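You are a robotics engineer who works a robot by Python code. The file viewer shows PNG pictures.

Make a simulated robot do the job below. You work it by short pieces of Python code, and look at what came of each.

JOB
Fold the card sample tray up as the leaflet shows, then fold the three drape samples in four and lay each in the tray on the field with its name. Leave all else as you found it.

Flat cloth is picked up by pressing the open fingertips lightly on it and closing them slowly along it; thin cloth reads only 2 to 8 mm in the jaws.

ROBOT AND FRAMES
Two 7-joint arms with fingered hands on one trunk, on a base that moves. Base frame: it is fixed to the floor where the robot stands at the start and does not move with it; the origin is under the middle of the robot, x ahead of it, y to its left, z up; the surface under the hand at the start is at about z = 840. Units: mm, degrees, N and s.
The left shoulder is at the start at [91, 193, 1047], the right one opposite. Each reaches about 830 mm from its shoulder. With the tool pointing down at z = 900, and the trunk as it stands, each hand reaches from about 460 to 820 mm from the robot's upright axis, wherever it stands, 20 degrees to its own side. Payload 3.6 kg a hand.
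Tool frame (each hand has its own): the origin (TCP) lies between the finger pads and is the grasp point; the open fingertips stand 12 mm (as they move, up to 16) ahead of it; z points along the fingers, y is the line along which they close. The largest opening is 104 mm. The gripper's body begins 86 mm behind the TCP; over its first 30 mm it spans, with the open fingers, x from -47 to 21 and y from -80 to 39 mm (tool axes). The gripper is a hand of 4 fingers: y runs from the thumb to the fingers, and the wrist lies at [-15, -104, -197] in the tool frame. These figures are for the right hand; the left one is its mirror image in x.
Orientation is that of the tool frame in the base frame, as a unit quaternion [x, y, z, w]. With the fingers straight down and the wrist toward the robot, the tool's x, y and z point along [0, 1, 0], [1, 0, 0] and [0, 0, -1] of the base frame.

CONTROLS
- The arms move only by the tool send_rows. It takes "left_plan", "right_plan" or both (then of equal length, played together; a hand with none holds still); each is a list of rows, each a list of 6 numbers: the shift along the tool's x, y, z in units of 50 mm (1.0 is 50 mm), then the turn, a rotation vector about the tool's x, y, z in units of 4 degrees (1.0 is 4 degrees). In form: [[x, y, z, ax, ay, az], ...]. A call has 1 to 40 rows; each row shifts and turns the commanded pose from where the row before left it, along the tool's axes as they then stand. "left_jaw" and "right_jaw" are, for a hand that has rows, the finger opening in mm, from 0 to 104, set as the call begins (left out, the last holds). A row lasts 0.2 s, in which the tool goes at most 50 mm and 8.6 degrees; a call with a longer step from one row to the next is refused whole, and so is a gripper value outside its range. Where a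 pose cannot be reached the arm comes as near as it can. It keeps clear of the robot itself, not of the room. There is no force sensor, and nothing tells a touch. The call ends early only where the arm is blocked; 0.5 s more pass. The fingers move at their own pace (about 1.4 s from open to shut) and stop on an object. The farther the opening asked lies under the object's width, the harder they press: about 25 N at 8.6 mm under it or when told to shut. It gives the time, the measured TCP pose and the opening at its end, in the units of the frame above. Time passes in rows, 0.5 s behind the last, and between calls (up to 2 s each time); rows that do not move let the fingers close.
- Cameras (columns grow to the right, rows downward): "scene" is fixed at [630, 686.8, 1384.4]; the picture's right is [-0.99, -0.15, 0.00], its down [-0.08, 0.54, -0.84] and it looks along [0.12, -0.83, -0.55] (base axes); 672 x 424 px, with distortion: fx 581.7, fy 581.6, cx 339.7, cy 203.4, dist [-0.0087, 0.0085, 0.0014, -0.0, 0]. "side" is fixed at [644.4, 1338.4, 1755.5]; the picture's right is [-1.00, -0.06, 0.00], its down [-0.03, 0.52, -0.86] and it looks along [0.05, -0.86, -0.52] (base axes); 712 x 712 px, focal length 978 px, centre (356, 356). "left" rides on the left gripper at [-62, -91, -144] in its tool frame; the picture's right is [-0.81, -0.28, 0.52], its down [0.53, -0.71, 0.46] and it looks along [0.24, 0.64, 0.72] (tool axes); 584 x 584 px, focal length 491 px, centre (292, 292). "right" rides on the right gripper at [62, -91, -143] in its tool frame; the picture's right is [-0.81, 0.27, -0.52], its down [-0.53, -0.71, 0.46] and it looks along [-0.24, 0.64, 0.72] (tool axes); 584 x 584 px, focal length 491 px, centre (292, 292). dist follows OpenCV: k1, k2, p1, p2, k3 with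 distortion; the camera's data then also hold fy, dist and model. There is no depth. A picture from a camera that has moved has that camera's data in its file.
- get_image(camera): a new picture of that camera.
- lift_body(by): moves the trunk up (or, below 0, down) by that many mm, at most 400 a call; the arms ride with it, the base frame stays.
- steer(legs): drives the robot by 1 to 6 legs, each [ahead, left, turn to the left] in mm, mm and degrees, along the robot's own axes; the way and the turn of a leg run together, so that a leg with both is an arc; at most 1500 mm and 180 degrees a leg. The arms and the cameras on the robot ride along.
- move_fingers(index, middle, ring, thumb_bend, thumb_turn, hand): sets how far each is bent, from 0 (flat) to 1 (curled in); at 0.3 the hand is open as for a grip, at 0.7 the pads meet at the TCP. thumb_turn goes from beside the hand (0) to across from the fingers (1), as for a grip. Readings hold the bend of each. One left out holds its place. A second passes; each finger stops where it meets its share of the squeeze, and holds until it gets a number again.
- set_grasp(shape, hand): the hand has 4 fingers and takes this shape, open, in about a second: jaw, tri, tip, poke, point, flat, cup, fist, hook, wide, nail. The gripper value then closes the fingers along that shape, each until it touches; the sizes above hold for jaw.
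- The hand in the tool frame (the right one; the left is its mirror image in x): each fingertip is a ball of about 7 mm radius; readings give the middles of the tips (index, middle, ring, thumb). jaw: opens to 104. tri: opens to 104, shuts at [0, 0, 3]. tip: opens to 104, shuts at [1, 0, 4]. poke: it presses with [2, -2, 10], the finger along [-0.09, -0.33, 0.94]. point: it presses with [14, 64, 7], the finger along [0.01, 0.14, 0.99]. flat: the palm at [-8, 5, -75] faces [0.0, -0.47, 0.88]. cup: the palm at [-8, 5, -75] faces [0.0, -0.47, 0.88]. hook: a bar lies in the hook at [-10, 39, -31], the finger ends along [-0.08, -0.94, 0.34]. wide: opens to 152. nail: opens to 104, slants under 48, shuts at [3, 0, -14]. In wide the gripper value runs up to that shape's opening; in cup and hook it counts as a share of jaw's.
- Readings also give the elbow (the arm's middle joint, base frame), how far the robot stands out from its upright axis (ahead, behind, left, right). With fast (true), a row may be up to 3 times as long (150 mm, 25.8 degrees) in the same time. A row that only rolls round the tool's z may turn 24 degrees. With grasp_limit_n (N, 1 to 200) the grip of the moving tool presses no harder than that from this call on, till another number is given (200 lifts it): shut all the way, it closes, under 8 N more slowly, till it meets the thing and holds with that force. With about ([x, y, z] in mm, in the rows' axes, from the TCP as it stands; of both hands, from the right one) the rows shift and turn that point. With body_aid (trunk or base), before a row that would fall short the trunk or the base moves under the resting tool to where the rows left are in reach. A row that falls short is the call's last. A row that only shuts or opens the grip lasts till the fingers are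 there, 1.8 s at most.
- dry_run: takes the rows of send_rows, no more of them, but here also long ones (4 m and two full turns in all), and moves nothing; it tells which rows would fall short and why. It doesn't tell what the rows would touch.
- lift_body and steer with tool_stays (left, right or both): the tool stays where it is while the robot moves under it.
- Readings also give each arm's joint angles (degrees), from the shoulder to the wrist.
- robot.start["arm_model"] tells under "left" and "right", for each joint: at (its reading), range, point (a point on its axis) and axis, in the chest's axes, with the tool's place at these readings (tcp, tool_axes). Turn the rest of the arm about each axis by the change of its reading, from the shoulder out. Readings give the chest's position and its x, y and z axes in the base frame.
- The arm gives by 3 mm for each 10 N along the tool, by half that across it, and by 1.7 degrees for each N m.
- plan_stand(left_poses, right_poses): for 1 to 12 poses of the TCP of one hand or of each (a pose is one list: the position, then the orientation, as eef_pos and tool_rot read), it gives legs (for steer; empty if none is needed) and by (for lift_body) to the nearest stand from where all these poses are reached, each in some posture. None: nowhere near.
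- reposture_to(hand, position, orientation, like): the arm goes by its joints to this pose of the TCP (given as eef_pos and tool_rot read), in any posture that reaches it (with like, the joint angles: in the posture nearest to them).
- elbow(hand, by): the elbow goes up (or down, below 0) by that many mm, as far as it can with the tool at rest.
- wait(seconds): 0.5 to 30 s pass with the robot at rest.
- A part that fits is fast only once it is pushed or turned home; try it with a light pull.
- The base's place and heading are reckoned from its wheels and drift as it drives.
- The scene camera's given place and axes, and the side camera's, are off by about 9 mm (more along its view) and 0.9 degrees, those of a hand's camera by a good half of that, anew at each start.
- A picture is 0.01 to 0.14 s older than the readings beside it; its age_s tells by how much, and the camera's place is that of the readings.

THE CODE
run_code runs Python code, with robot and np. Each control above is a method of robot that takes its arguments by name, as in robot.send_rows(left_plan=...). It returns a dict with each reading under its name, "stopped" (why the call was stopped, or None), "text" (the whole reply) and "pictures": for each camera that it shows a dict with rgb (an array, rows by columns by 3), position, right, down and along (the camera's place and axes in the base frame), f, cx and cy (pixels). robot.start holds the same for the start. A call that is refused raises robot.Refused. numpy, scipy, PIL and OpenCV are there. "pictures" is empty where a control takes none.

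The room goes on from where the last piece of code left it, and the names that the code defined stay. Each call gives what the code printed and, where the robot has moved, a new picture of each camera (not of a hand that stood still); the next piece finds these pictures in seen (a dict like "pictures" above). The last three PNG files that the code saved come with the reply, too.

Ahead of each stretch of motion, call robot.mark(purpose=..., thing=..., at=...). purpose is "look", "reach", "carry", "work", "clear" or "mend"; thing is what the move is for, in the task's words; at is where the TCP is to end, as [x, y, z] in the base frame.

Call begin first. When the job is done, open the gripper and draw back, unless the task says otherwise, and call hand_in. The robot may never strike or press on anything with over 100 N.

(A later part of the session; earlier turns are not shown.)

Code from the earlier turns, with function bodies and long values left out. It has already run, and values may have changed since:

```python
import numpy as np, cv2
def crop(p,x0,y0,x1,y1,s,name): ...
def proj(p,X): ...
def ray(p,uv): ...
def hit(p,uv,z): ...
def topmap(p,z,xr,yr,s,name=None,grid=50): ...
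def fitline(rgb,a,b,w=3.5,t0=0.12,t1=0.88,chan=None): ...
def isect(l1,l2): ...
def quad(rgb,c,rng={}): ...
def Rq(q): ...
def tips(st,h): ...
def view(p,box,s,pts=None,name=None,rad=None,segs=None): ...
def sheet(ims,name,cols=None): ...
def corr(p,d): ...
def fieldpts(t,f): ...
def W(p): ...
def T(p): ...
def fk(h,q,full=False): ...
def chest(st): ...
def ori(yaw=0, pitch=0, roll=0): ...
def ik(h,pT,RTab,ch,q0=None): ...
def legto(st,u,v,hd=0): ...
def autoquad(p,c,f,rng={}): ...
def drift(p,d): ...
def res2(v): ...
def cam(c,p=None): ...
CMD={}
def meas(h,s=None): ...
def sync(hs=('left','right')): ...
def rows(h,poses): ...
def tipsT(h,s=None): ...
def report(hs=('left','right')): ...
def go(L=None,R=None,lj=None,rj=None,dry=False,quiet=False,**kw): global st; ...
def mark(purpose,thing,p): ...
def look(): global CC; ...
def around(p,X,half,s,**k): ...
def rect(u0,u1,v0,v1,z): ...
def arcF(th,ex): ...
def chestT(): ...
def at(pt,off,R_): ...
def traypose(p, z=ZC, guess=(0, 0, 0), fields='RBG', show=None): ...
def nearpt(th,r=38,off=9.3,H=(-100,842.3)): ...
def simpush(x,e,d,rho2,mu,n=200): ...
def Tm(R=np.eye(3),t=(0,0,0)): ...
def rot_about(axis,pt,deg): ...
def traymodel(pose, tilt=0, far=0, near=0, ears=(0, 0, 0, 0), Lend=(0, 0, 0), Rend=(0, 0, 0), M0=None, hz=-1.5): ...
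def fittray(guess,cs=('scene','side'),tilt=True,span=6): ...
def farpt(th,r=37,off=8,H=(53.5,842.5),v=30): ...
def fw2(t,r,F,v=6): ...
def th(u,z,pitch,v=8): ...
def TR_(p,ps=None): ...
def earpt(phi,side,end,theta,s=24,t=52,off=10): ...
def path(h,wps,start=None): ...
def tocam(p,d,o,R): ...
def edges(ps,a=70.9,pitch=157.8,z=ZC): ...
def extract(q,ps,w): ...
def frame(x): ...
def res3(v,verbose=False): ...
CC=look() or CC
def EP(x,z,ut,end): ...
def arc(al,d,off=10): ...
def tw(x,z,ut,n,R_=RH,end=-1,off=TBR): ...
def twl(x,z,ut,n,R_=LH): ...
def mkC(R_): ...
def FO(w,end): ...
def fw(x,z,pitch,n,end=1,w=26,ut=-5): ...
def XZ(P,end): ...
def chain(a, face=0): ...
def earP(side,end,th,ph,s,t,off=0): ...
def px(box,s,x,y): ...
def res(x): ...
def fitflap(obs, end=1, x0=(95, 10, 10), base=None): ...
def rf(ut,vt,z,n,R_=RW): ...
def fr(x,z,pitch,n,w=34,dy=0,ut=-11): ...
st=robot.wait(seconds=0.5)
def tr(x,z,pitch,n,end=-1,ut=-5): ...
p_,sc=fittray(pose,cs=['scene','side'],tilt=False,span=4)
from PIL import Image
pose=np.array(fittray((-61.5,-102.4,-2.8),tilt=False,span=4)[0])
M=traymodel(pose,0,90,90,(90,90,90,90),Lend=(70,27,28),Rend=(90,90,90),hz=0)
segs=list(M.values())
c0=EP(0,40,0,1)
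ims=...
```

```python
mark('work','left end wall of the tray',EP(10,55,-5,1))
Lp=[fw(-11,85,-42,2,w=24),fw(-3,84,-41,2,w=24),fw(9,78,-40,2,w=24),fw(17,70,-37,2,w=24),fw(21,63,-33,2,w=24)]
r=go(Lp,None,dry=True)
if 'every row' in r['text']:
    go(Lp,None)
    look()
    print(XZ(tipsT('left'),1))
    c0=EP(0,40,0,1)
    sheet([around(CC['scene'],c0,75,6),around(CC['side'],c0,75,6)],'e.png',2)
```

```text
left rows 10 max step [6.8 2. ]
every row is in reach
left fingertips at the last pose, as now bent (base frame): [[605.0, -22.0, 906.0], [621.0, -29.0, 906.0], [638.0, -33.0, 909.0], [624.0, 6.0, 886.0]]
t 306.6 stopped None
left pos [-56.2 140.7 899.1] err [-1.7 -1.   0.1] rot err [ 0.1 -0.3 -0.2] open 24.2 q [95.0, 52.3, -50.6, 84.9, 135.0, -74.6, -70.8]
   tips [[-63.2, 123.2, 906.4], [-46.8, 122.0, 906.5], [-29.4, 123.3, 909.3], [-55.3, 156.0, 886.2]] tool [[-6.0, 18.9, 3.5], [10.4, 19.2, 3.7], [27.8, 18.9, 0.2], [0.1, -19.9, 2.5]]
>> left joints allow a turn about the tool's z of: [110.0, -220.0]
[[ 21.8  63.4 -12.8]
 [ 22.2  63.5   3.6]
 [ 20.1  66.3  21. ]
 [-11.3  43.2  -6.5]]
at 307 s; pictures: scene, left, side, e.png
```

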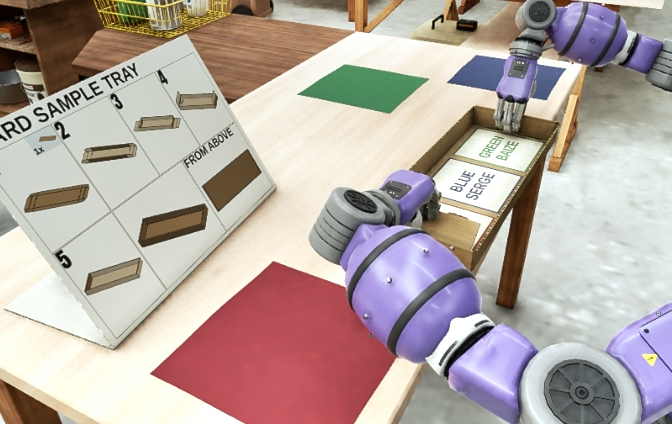

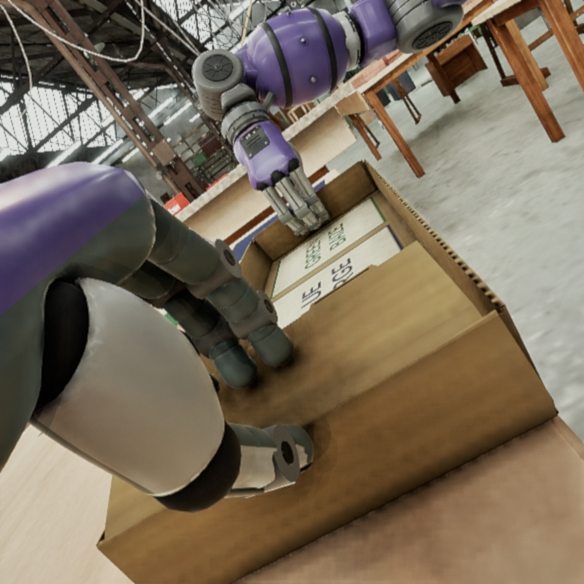

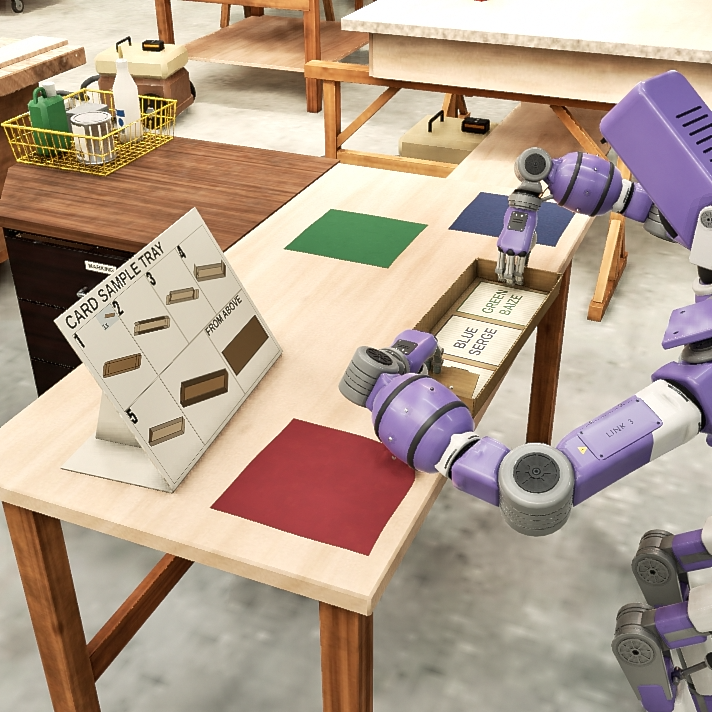

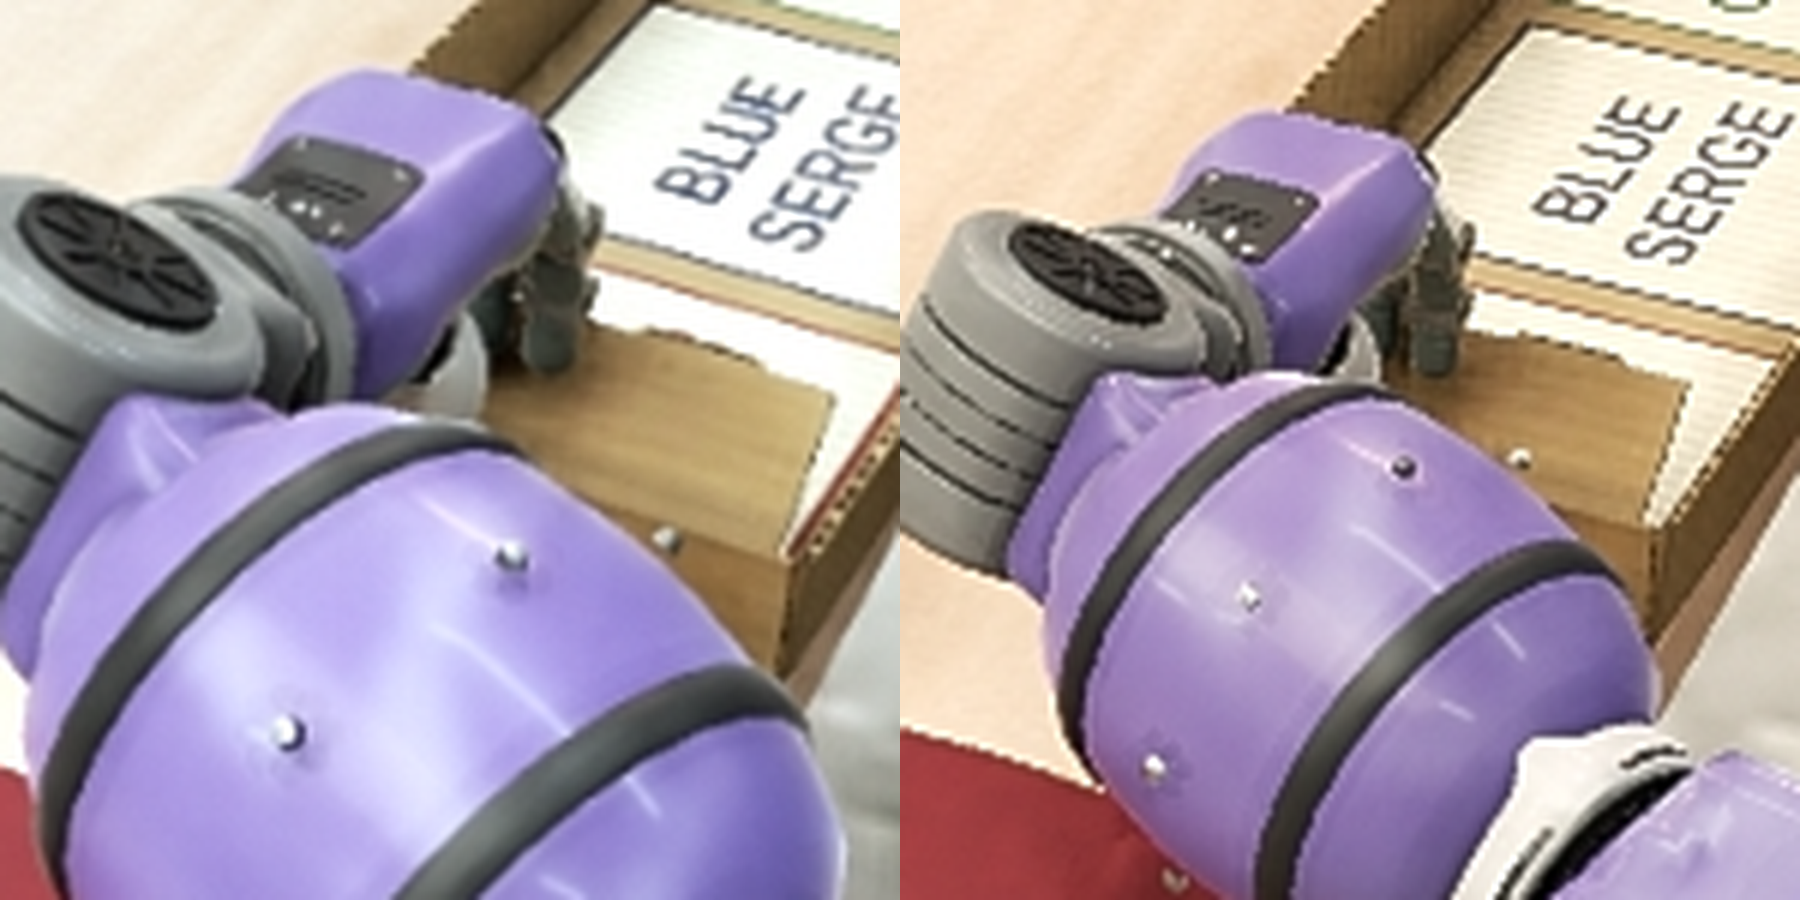

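```python
Lp=[fw(24,55,-29,2,w=26),fw(24.5,50,-29,1,w=26),fw(25,41,-26,2,w=26)]
go(Lp,None,lj=26)
look()
print(XZ(tipsT('left'),1))
c0=EP(0,40,0,1)
sheet([around(CC['scene'],c0,75,6),around(CC['side'],c0,75,6)],'e.png',2)
print(fittray(pose,tilt=False,span=2))
```

```text
t 308.1 stopped None
left pos [-56.2 137.7 880.4] err [-1.6 -1.6  1.6] rot err [ 0.1 -0.4 -0.3] open 26.3 q [97.0, 51.7, -53.3, 86.6, 128.7, -74.2, -67.6]
   tips [[-63.6, 116.8, 885.8], [-46.3, 116.9, 886.3], [-29.1, 118.1, 889.3], [-55.0, 155.0, 868.9]] tool [[-6.2, 21.5, 4.4], [11.1, 20.7, 3.6], [28.2, 20.1, 0.1], [0.2, -20.6, 2.8]]
>> left joints allow a turn about the tool's z of: [120.0, -220.0]
[[ 28.2  42.8 -12.9]
 [ 27.2  43.3   4.4]
 [ 25.2  46.3  21.5]
 [-10.3  25.9  -6.2]]
(array([ -61.56, -104.47,   -2.71]), np.float64(-18.2))
at 308 s; pictures: scene, right, left, side, e.png
```

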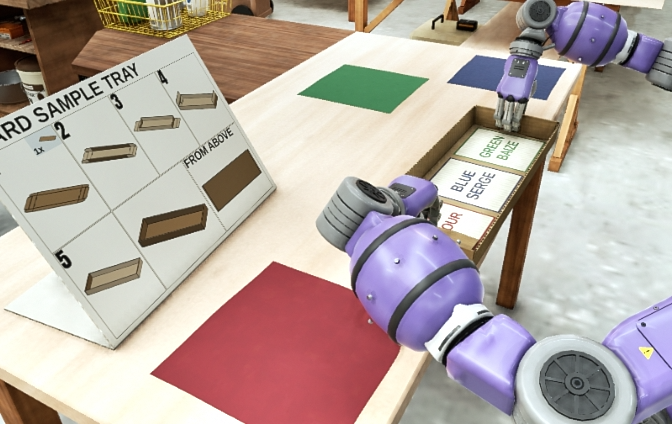

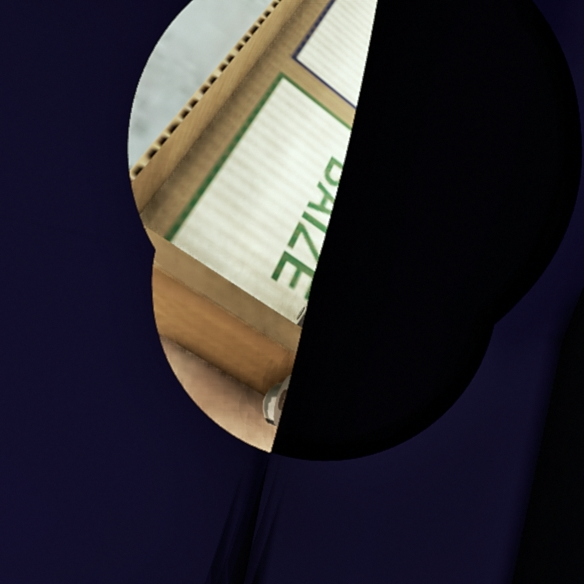

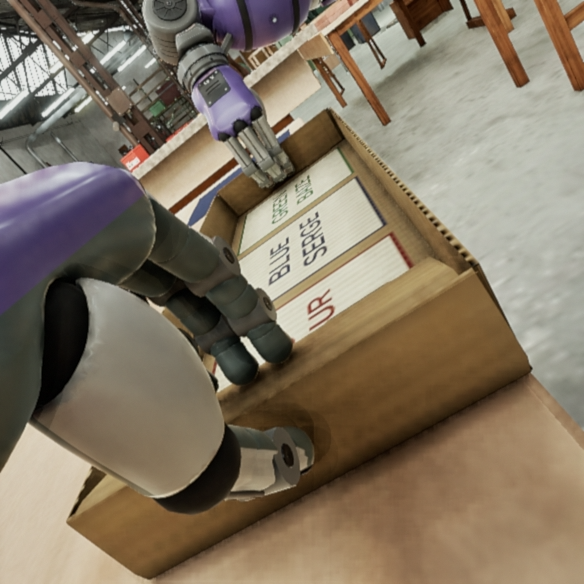

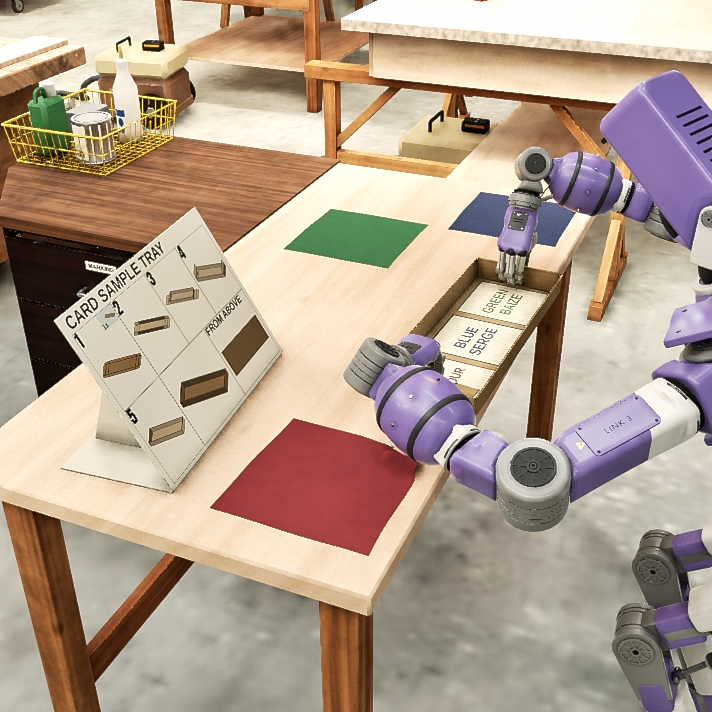

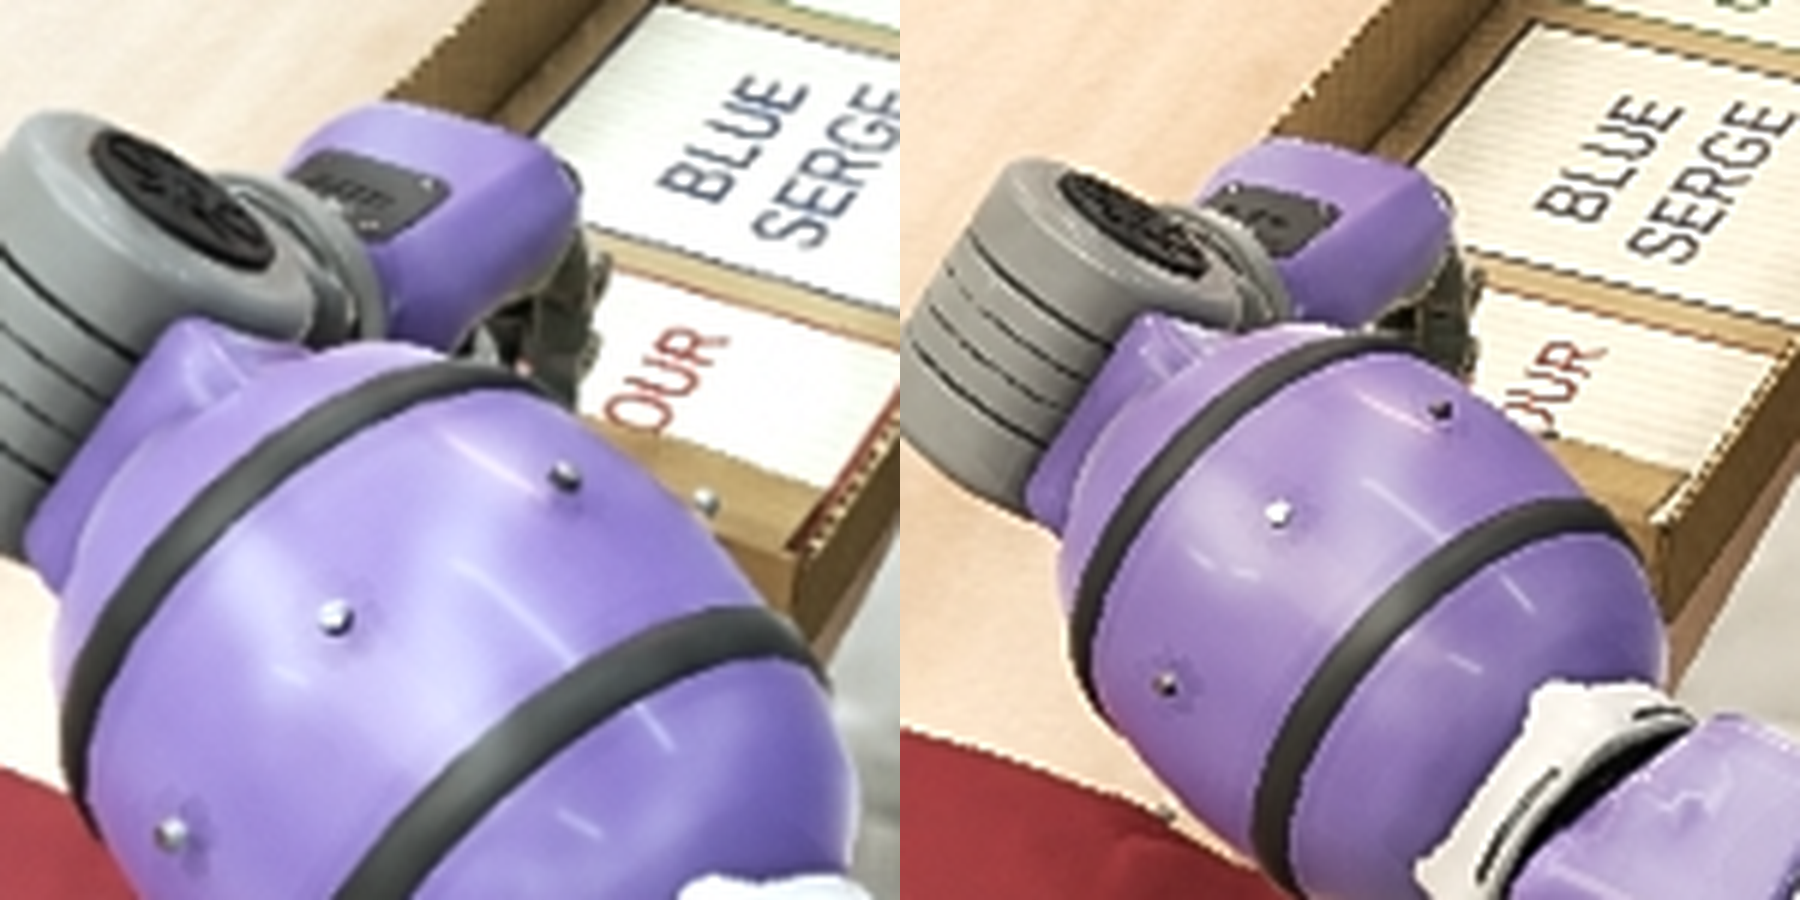

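```python
pose=np.array([-61.5,-103.4,-2.75])
Lp=[fw(26,33,-23,2,w=24),fw(25.5,26,-15,2,w=24),tr(7.5,16.5,-4,3,end=1),tr(7.5,14,7,3,end=1)]
r=go(Lp,None,dry=True)
if 'every row' in r['text']:
    go(Lp,None,lj=24)
    look()
    print(XZ(tipsT('left'),1))
    c0=EP(0,40,0,1)
    sheet([around(CC['scene'],c0,75,6),around(CC['side'],c0,75,6)],'e.png',2)
    print(fittray(pose,tilt=False,span=2))
```

```text
left rows 10 max step [3.6 4. ]
every row is in reach
left fingertips at the last pose, as now bent (base frame): [[602.0, -30.0, 853.0], [618.0, -36.0, 853.0], [634.0, -42.0, 857.0], [624.0, 6.0, 860.0]]
t 310.6 stopped None
left pos [-54.9 132.7 860.4] err [ 0.1 -3.   0.4] rot err [ 0.3 -0.3 -0.1] open 23.9 q [112.5, 44.9, -67.6, 93.6, 102.6, -82.5, -45.6]
   tips [[-61.7, 114.3, 853.5], [-44.8, 112.1, 854.3], [-28.2, 116.1, 858.6], [-53.6, 153.4, 860.2]] tool [[-5.9, 19.4, 4.4], [11.1, 20.7, 3.6], [27.5, 15.3, 0.0], [0.2, -20.6, 2.8]]
>> left joints allow a turn about the tool's z of: [130.0, -200.0]
[[ 29.6  10.5 -10.6]
 [ 31.   11.3   6.4]
 [ 26.1  15.6  22.8]
 [ -9.9  17.2  -4.5]]
(array([ -65.45, -103.84,   -1.84]), np.float64(-11.9))
at 311 s; pictures: scene, left, side, e.png
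```

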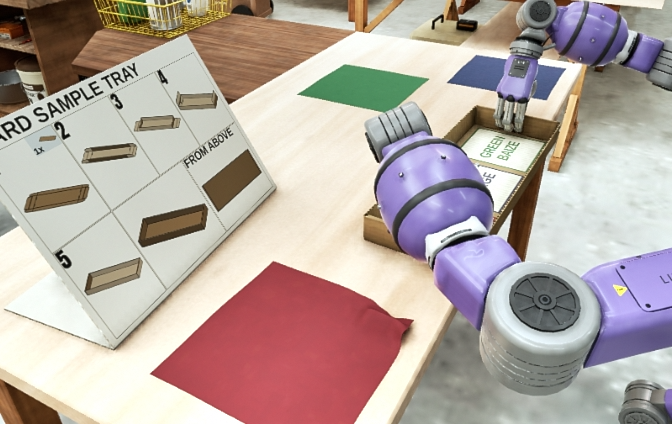

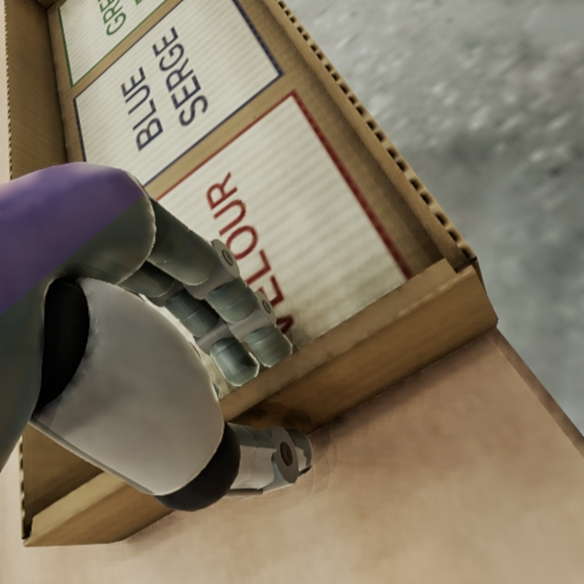

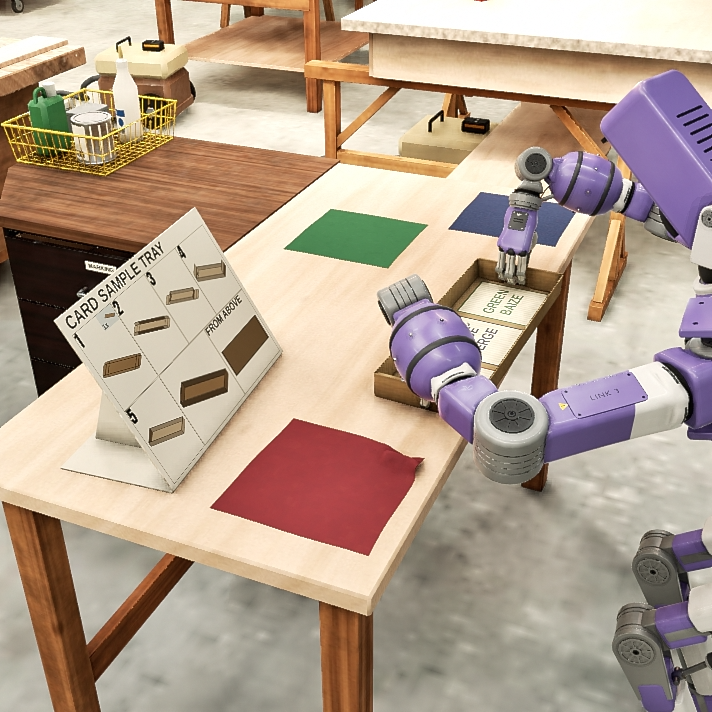

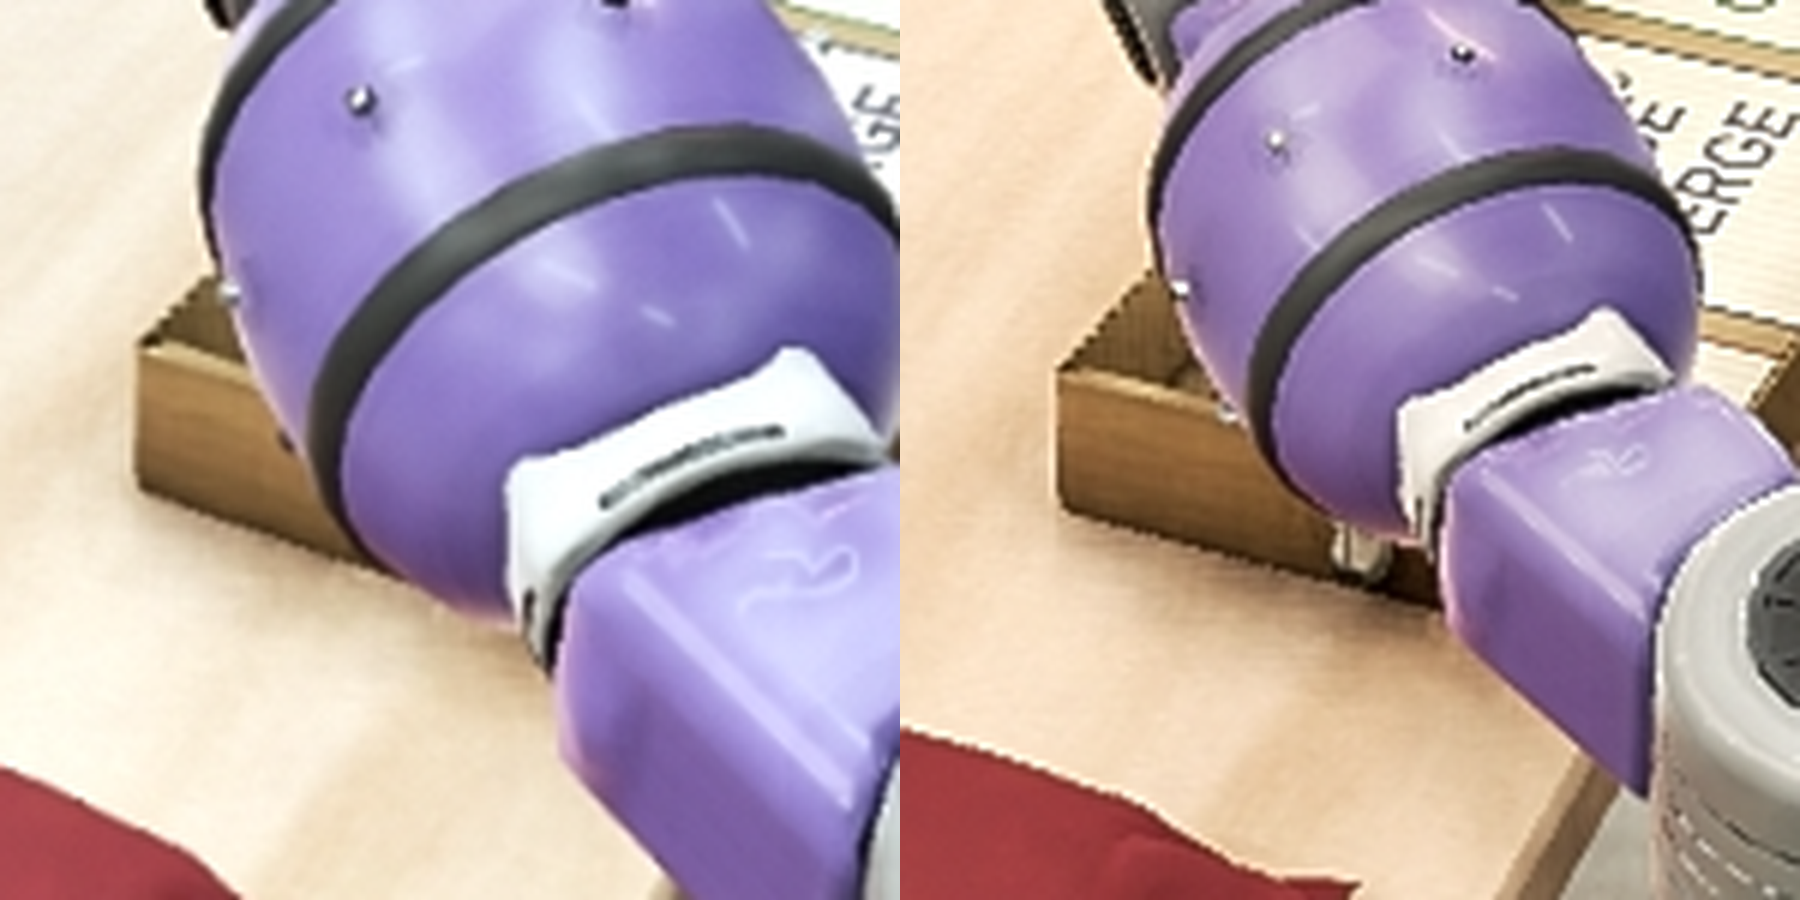

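```python
Lp=[tr(5,14,8,3,end=1),tr(3.5,13,8,3,end=1)]
go(Lp,None,lj=0,grasp_limit_n=200)
print(st['text'])
look()
print(XZ(tipsT('left'),1))
c0=EP(0,40,0,1)
sheet([around(CC['scene'],c0,75,6),around(CC['side'],c0,75,6)],'e.png',2)
```

```text
t 312.4 stopped None
left pos [-55.9 136.9 859.2] err [-1.  -2.8  0.2] rot err [-0.  -0.3 -0.5] open 21.1 q [112.7, 45.0, -67.8, 93.6, 102.3, -83.2, -45.9]
   tips [[-63.0, 121.0, 852.5], [-45.3, 119.3, 853.0], [-29.9, 119.7, 856.9], [-54.6, 153.1, 858.7]] tool [[-6.3, 17.0, 4.3], [11.5, 17.7, 3.8], [26.9, 15.9, 0.2], [0.3, -16.0, 2.8]]
>> left joints allow a turn about the tool's z of: [130.0, -200.0]
t: 312.4
left_eef_pos: [616.3, -10.7, 859.2]
left_tool_rot: [0.978, -0.198, 0.016, -0.068]
left_opening: 21.1
left_shape: jaw
left_bend: [0.62, 0.62, 0.64, 0.63, 1.0]
left_fingertips: [[-6.3, 17.0, 4.3], [11.5, 17.7, 3.8], [26.9, 15.9, 0.2], [0.3, -16.0, 2.8]]
left_joint angles: [112.7, 45.0, -67.8, 93.6, 102.3, -83.2, -45.9]
left_elbow: [515.4, 299.5, 1007.2]
right_eef_pos: [433.1, -458.0, 859.7]
right_tool_rot: [0.187, 0.98, -0.067, -0.011]
right_opening: 9.6
right_shape: jaw
right_bend: [0.71, 0.71, 0.7, 0.67, 1.0]
right_fingertips: [[3.5, 8.2, 1.3], [-10.9, 7.8, 1.0], [-27.6, 8.4, -0.6], [-0.8, -9.8, 2.0]]
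right_joint angles: [98.9, 63.1, -47.5, 83.4, 103.9, -97.1, -68.7]
right_elbow: [147.4, -472.2, 997.4]
left joints allow a turn about the tool's z of: [130.0, -200.0]
trunk travel left (down, up): [-275.0, 261.0]
robot x, y, heading: [74.0, 37.8, -19.9]
stands out: [595.0, 288.0, 469.0, 543.0]
chest position: [144.9, 14.1, 1059.8]
chest axes: [[0.7657, -0.2792, -0.5794], [0.3425, 0.9395, 0.0], [0.5444, -0.1985, 0.815]]
[[ 22.9   9.5 -12.3]
 [ 23.8  10.    5.5]
 [ 22.7  13.9  20.9]
 [ -9.5  15.7  -5.4]]
at 312 s; pictures: scene, left, side, e.png
```

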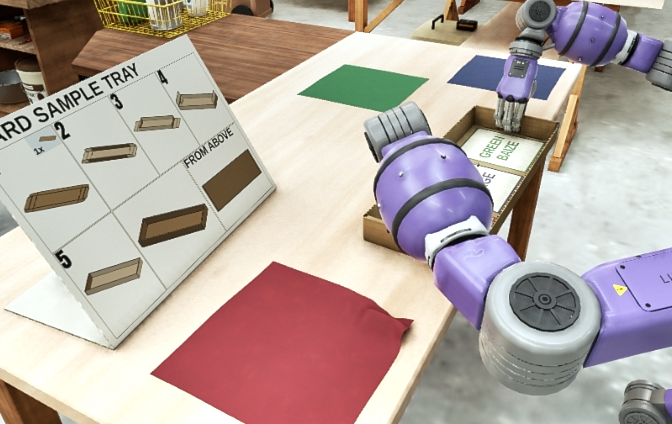

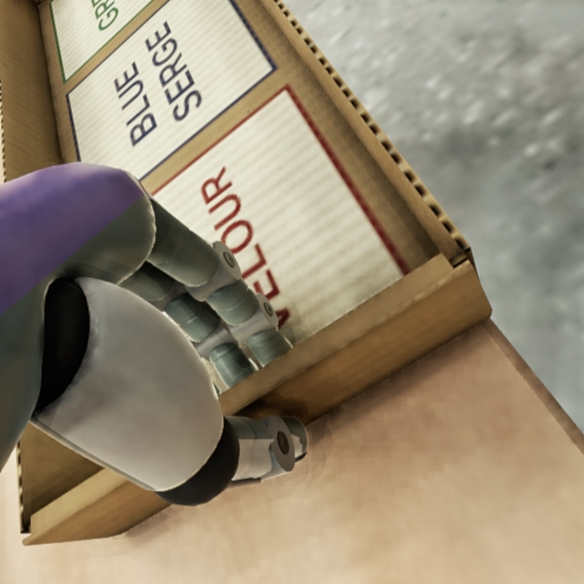

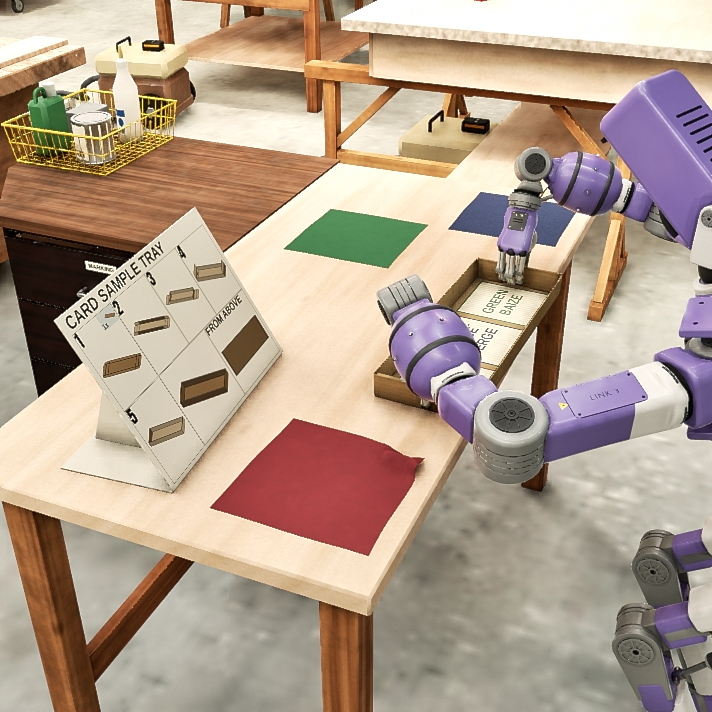

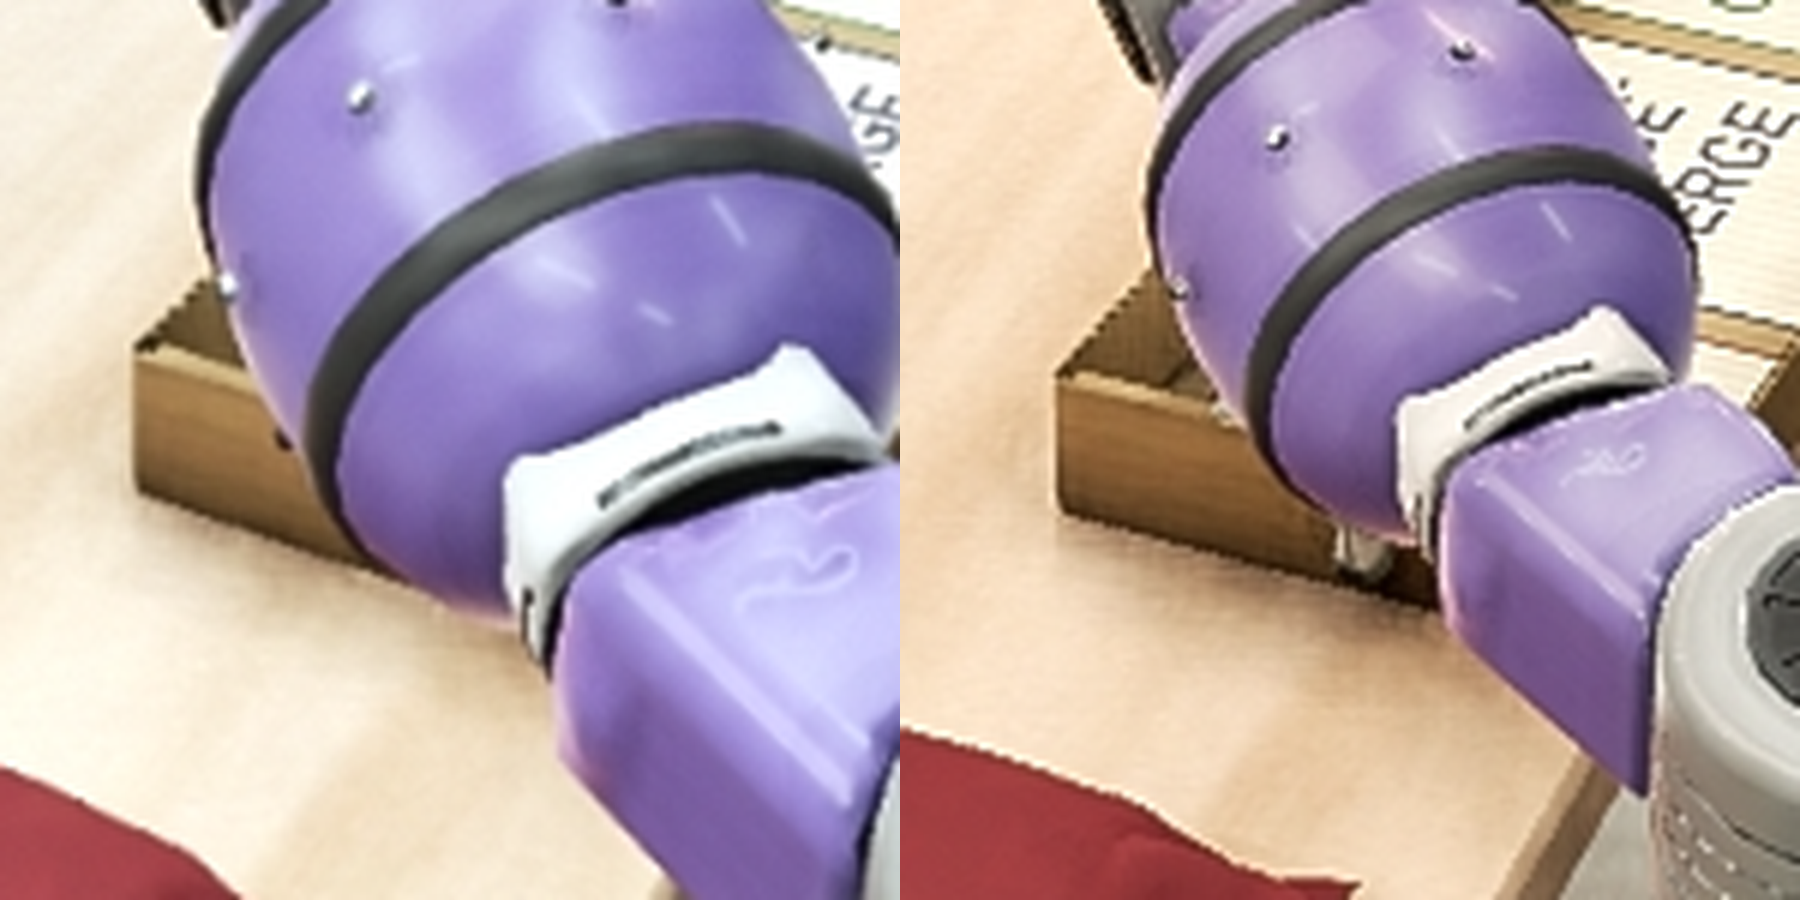

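```python
st=robot.wait(seconds=0.5)
report()
print(XZ(tipsT('left'),1),XZ(tipsT('right'),-1))
look()
M=traymodel(pose,0,90,90,(90,90,90,90),Lend=(90,90,90),Rend=(90,90,90),hz=0)
sheet([view(CC['left'],(300,170,540,410),3.9),view(CC['left'],(0,344,240,584),3.9)],'e.png')
sheet([view(CC['left'],(0,0,584,584),1.6,segs=list(M.values())),view(CC['left'],(0,0,584,584),1.6)],'g.png')
```

```text
t 313.0 stopped None
left pos [-55.8 136.8 859.3] err [-1.  -2.9  0.3] rot err [-0.  -0.3 -0.5] open 18.5 q [112.7, 45.0, -67.7, 93.5, 102.3, -83.1, -45.8]
   tips [[-63.0, 120.9, 852.6], [-46.2, 119.9, 853.6], [-29.6, 121.3, 857.7], [-54.7, 153.1, 858.9]] tool [[-6.3, 17.0, 4.3], [10.5, 17.0, 3.4], [27.0, 14.1, -0.2], [0.2, -16.1, 2.7]]
right pos [ -77.8 -346.   859.7] err [-1.   1.2  1.2] rot err [ 0.2 -0.2  0.3] open 9.6 q [98.9, 63.1, -47.5, 83.4, 103.9, -97.1, -68.7]
   tips [[-81.1, -337.9, 857.3], [-66.7, -338.8, 857.7], [-50.0, -338.5, 859.3], [-77.4, -356.0, 859.0]] tool [[3.5, 8.2, 1.3], [-10.9, 7.8, 1.0], [-27.6, 8.4, -0.6], [-0.8, -9.8, 2.0]]
[[ 23.    9.6 -12.3]
 [ 23.3  10.6   4.5]
 [ 21.   14.7  21. ]
 [ -9.5  15.9  -5.5]] [[11.8 14.3 -8.3]
 [11.7 14.7  6.1]
 [12.7 16.3 22.8]
 [-6.1 16.  -3.7]]
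at 314 s; pictures: scene, left, side, e.png, g.png
```

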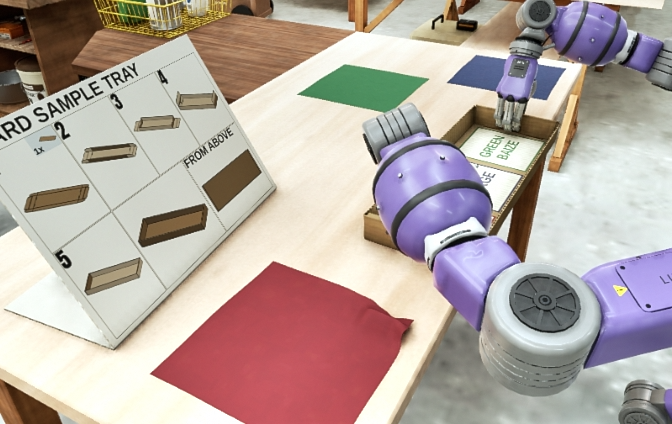

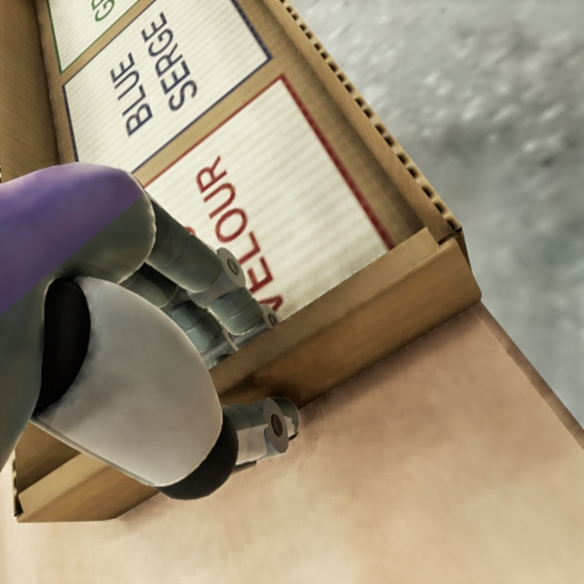

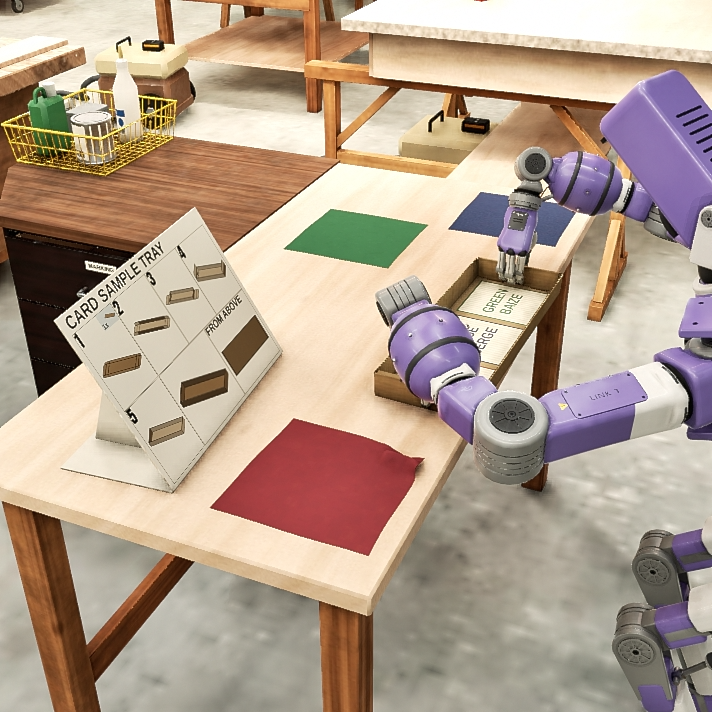

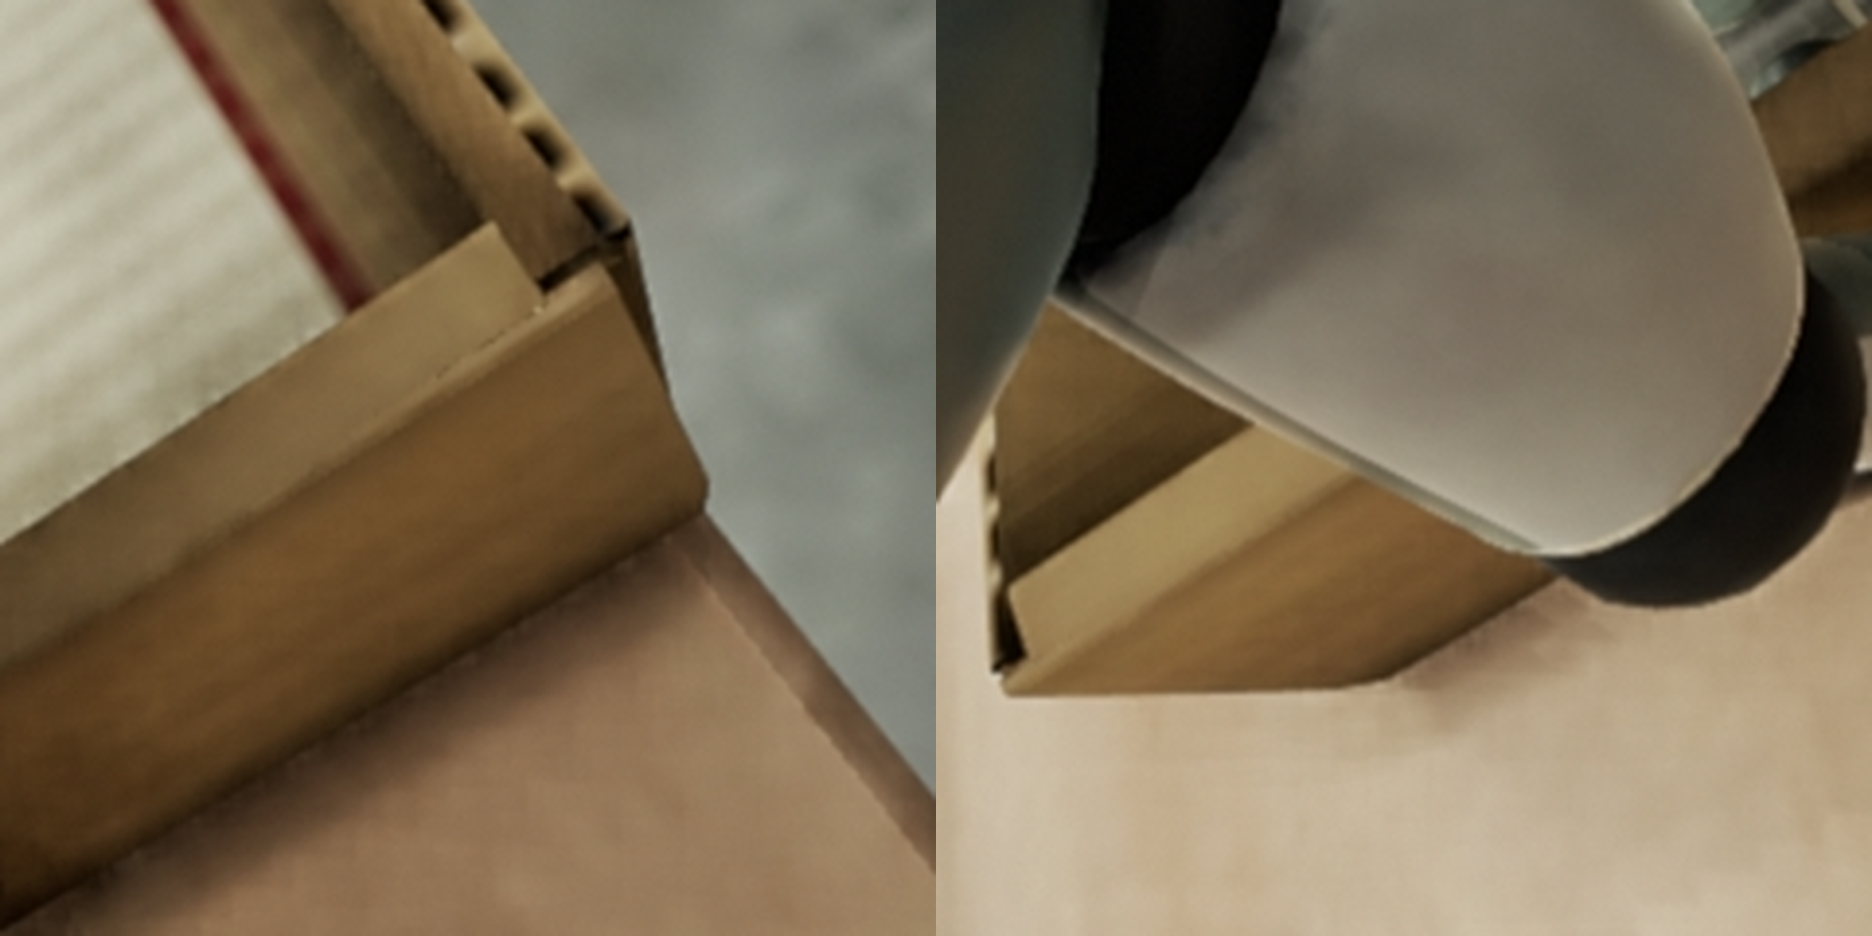

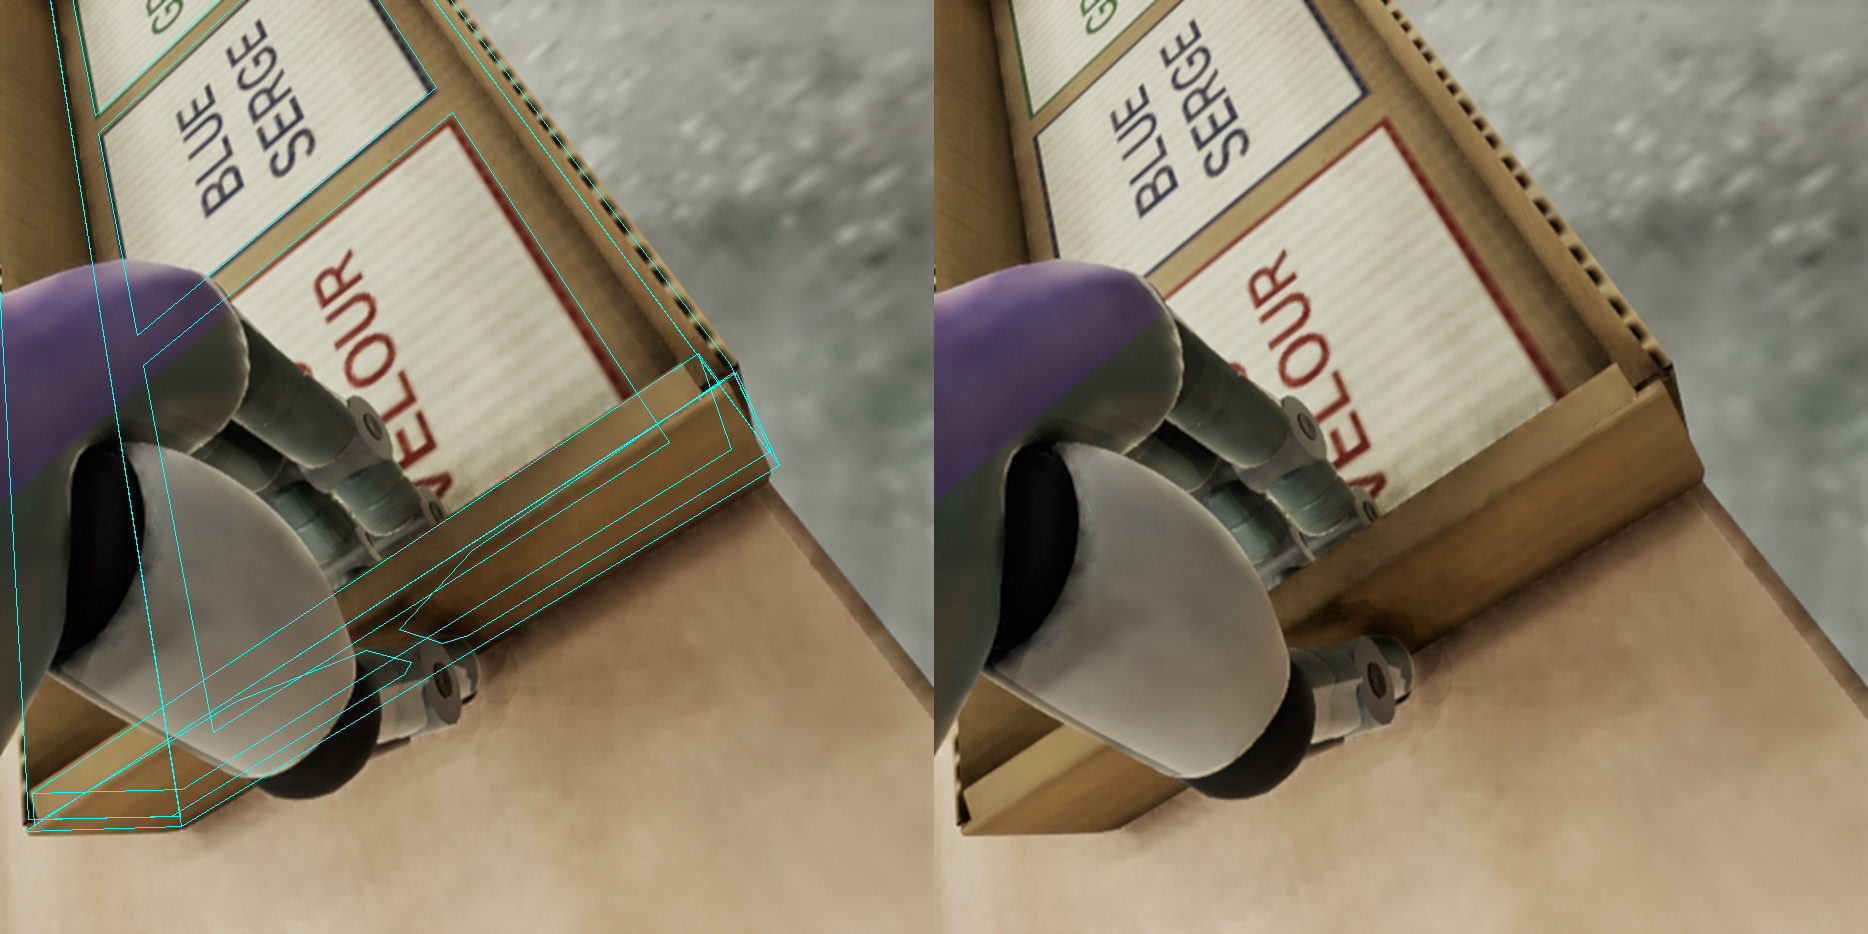

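```python
r=robot.get_image(camera='left')
print(r['text'])
```

```text
taken
at 314 s; pictures: none, as the robot has not moved
```

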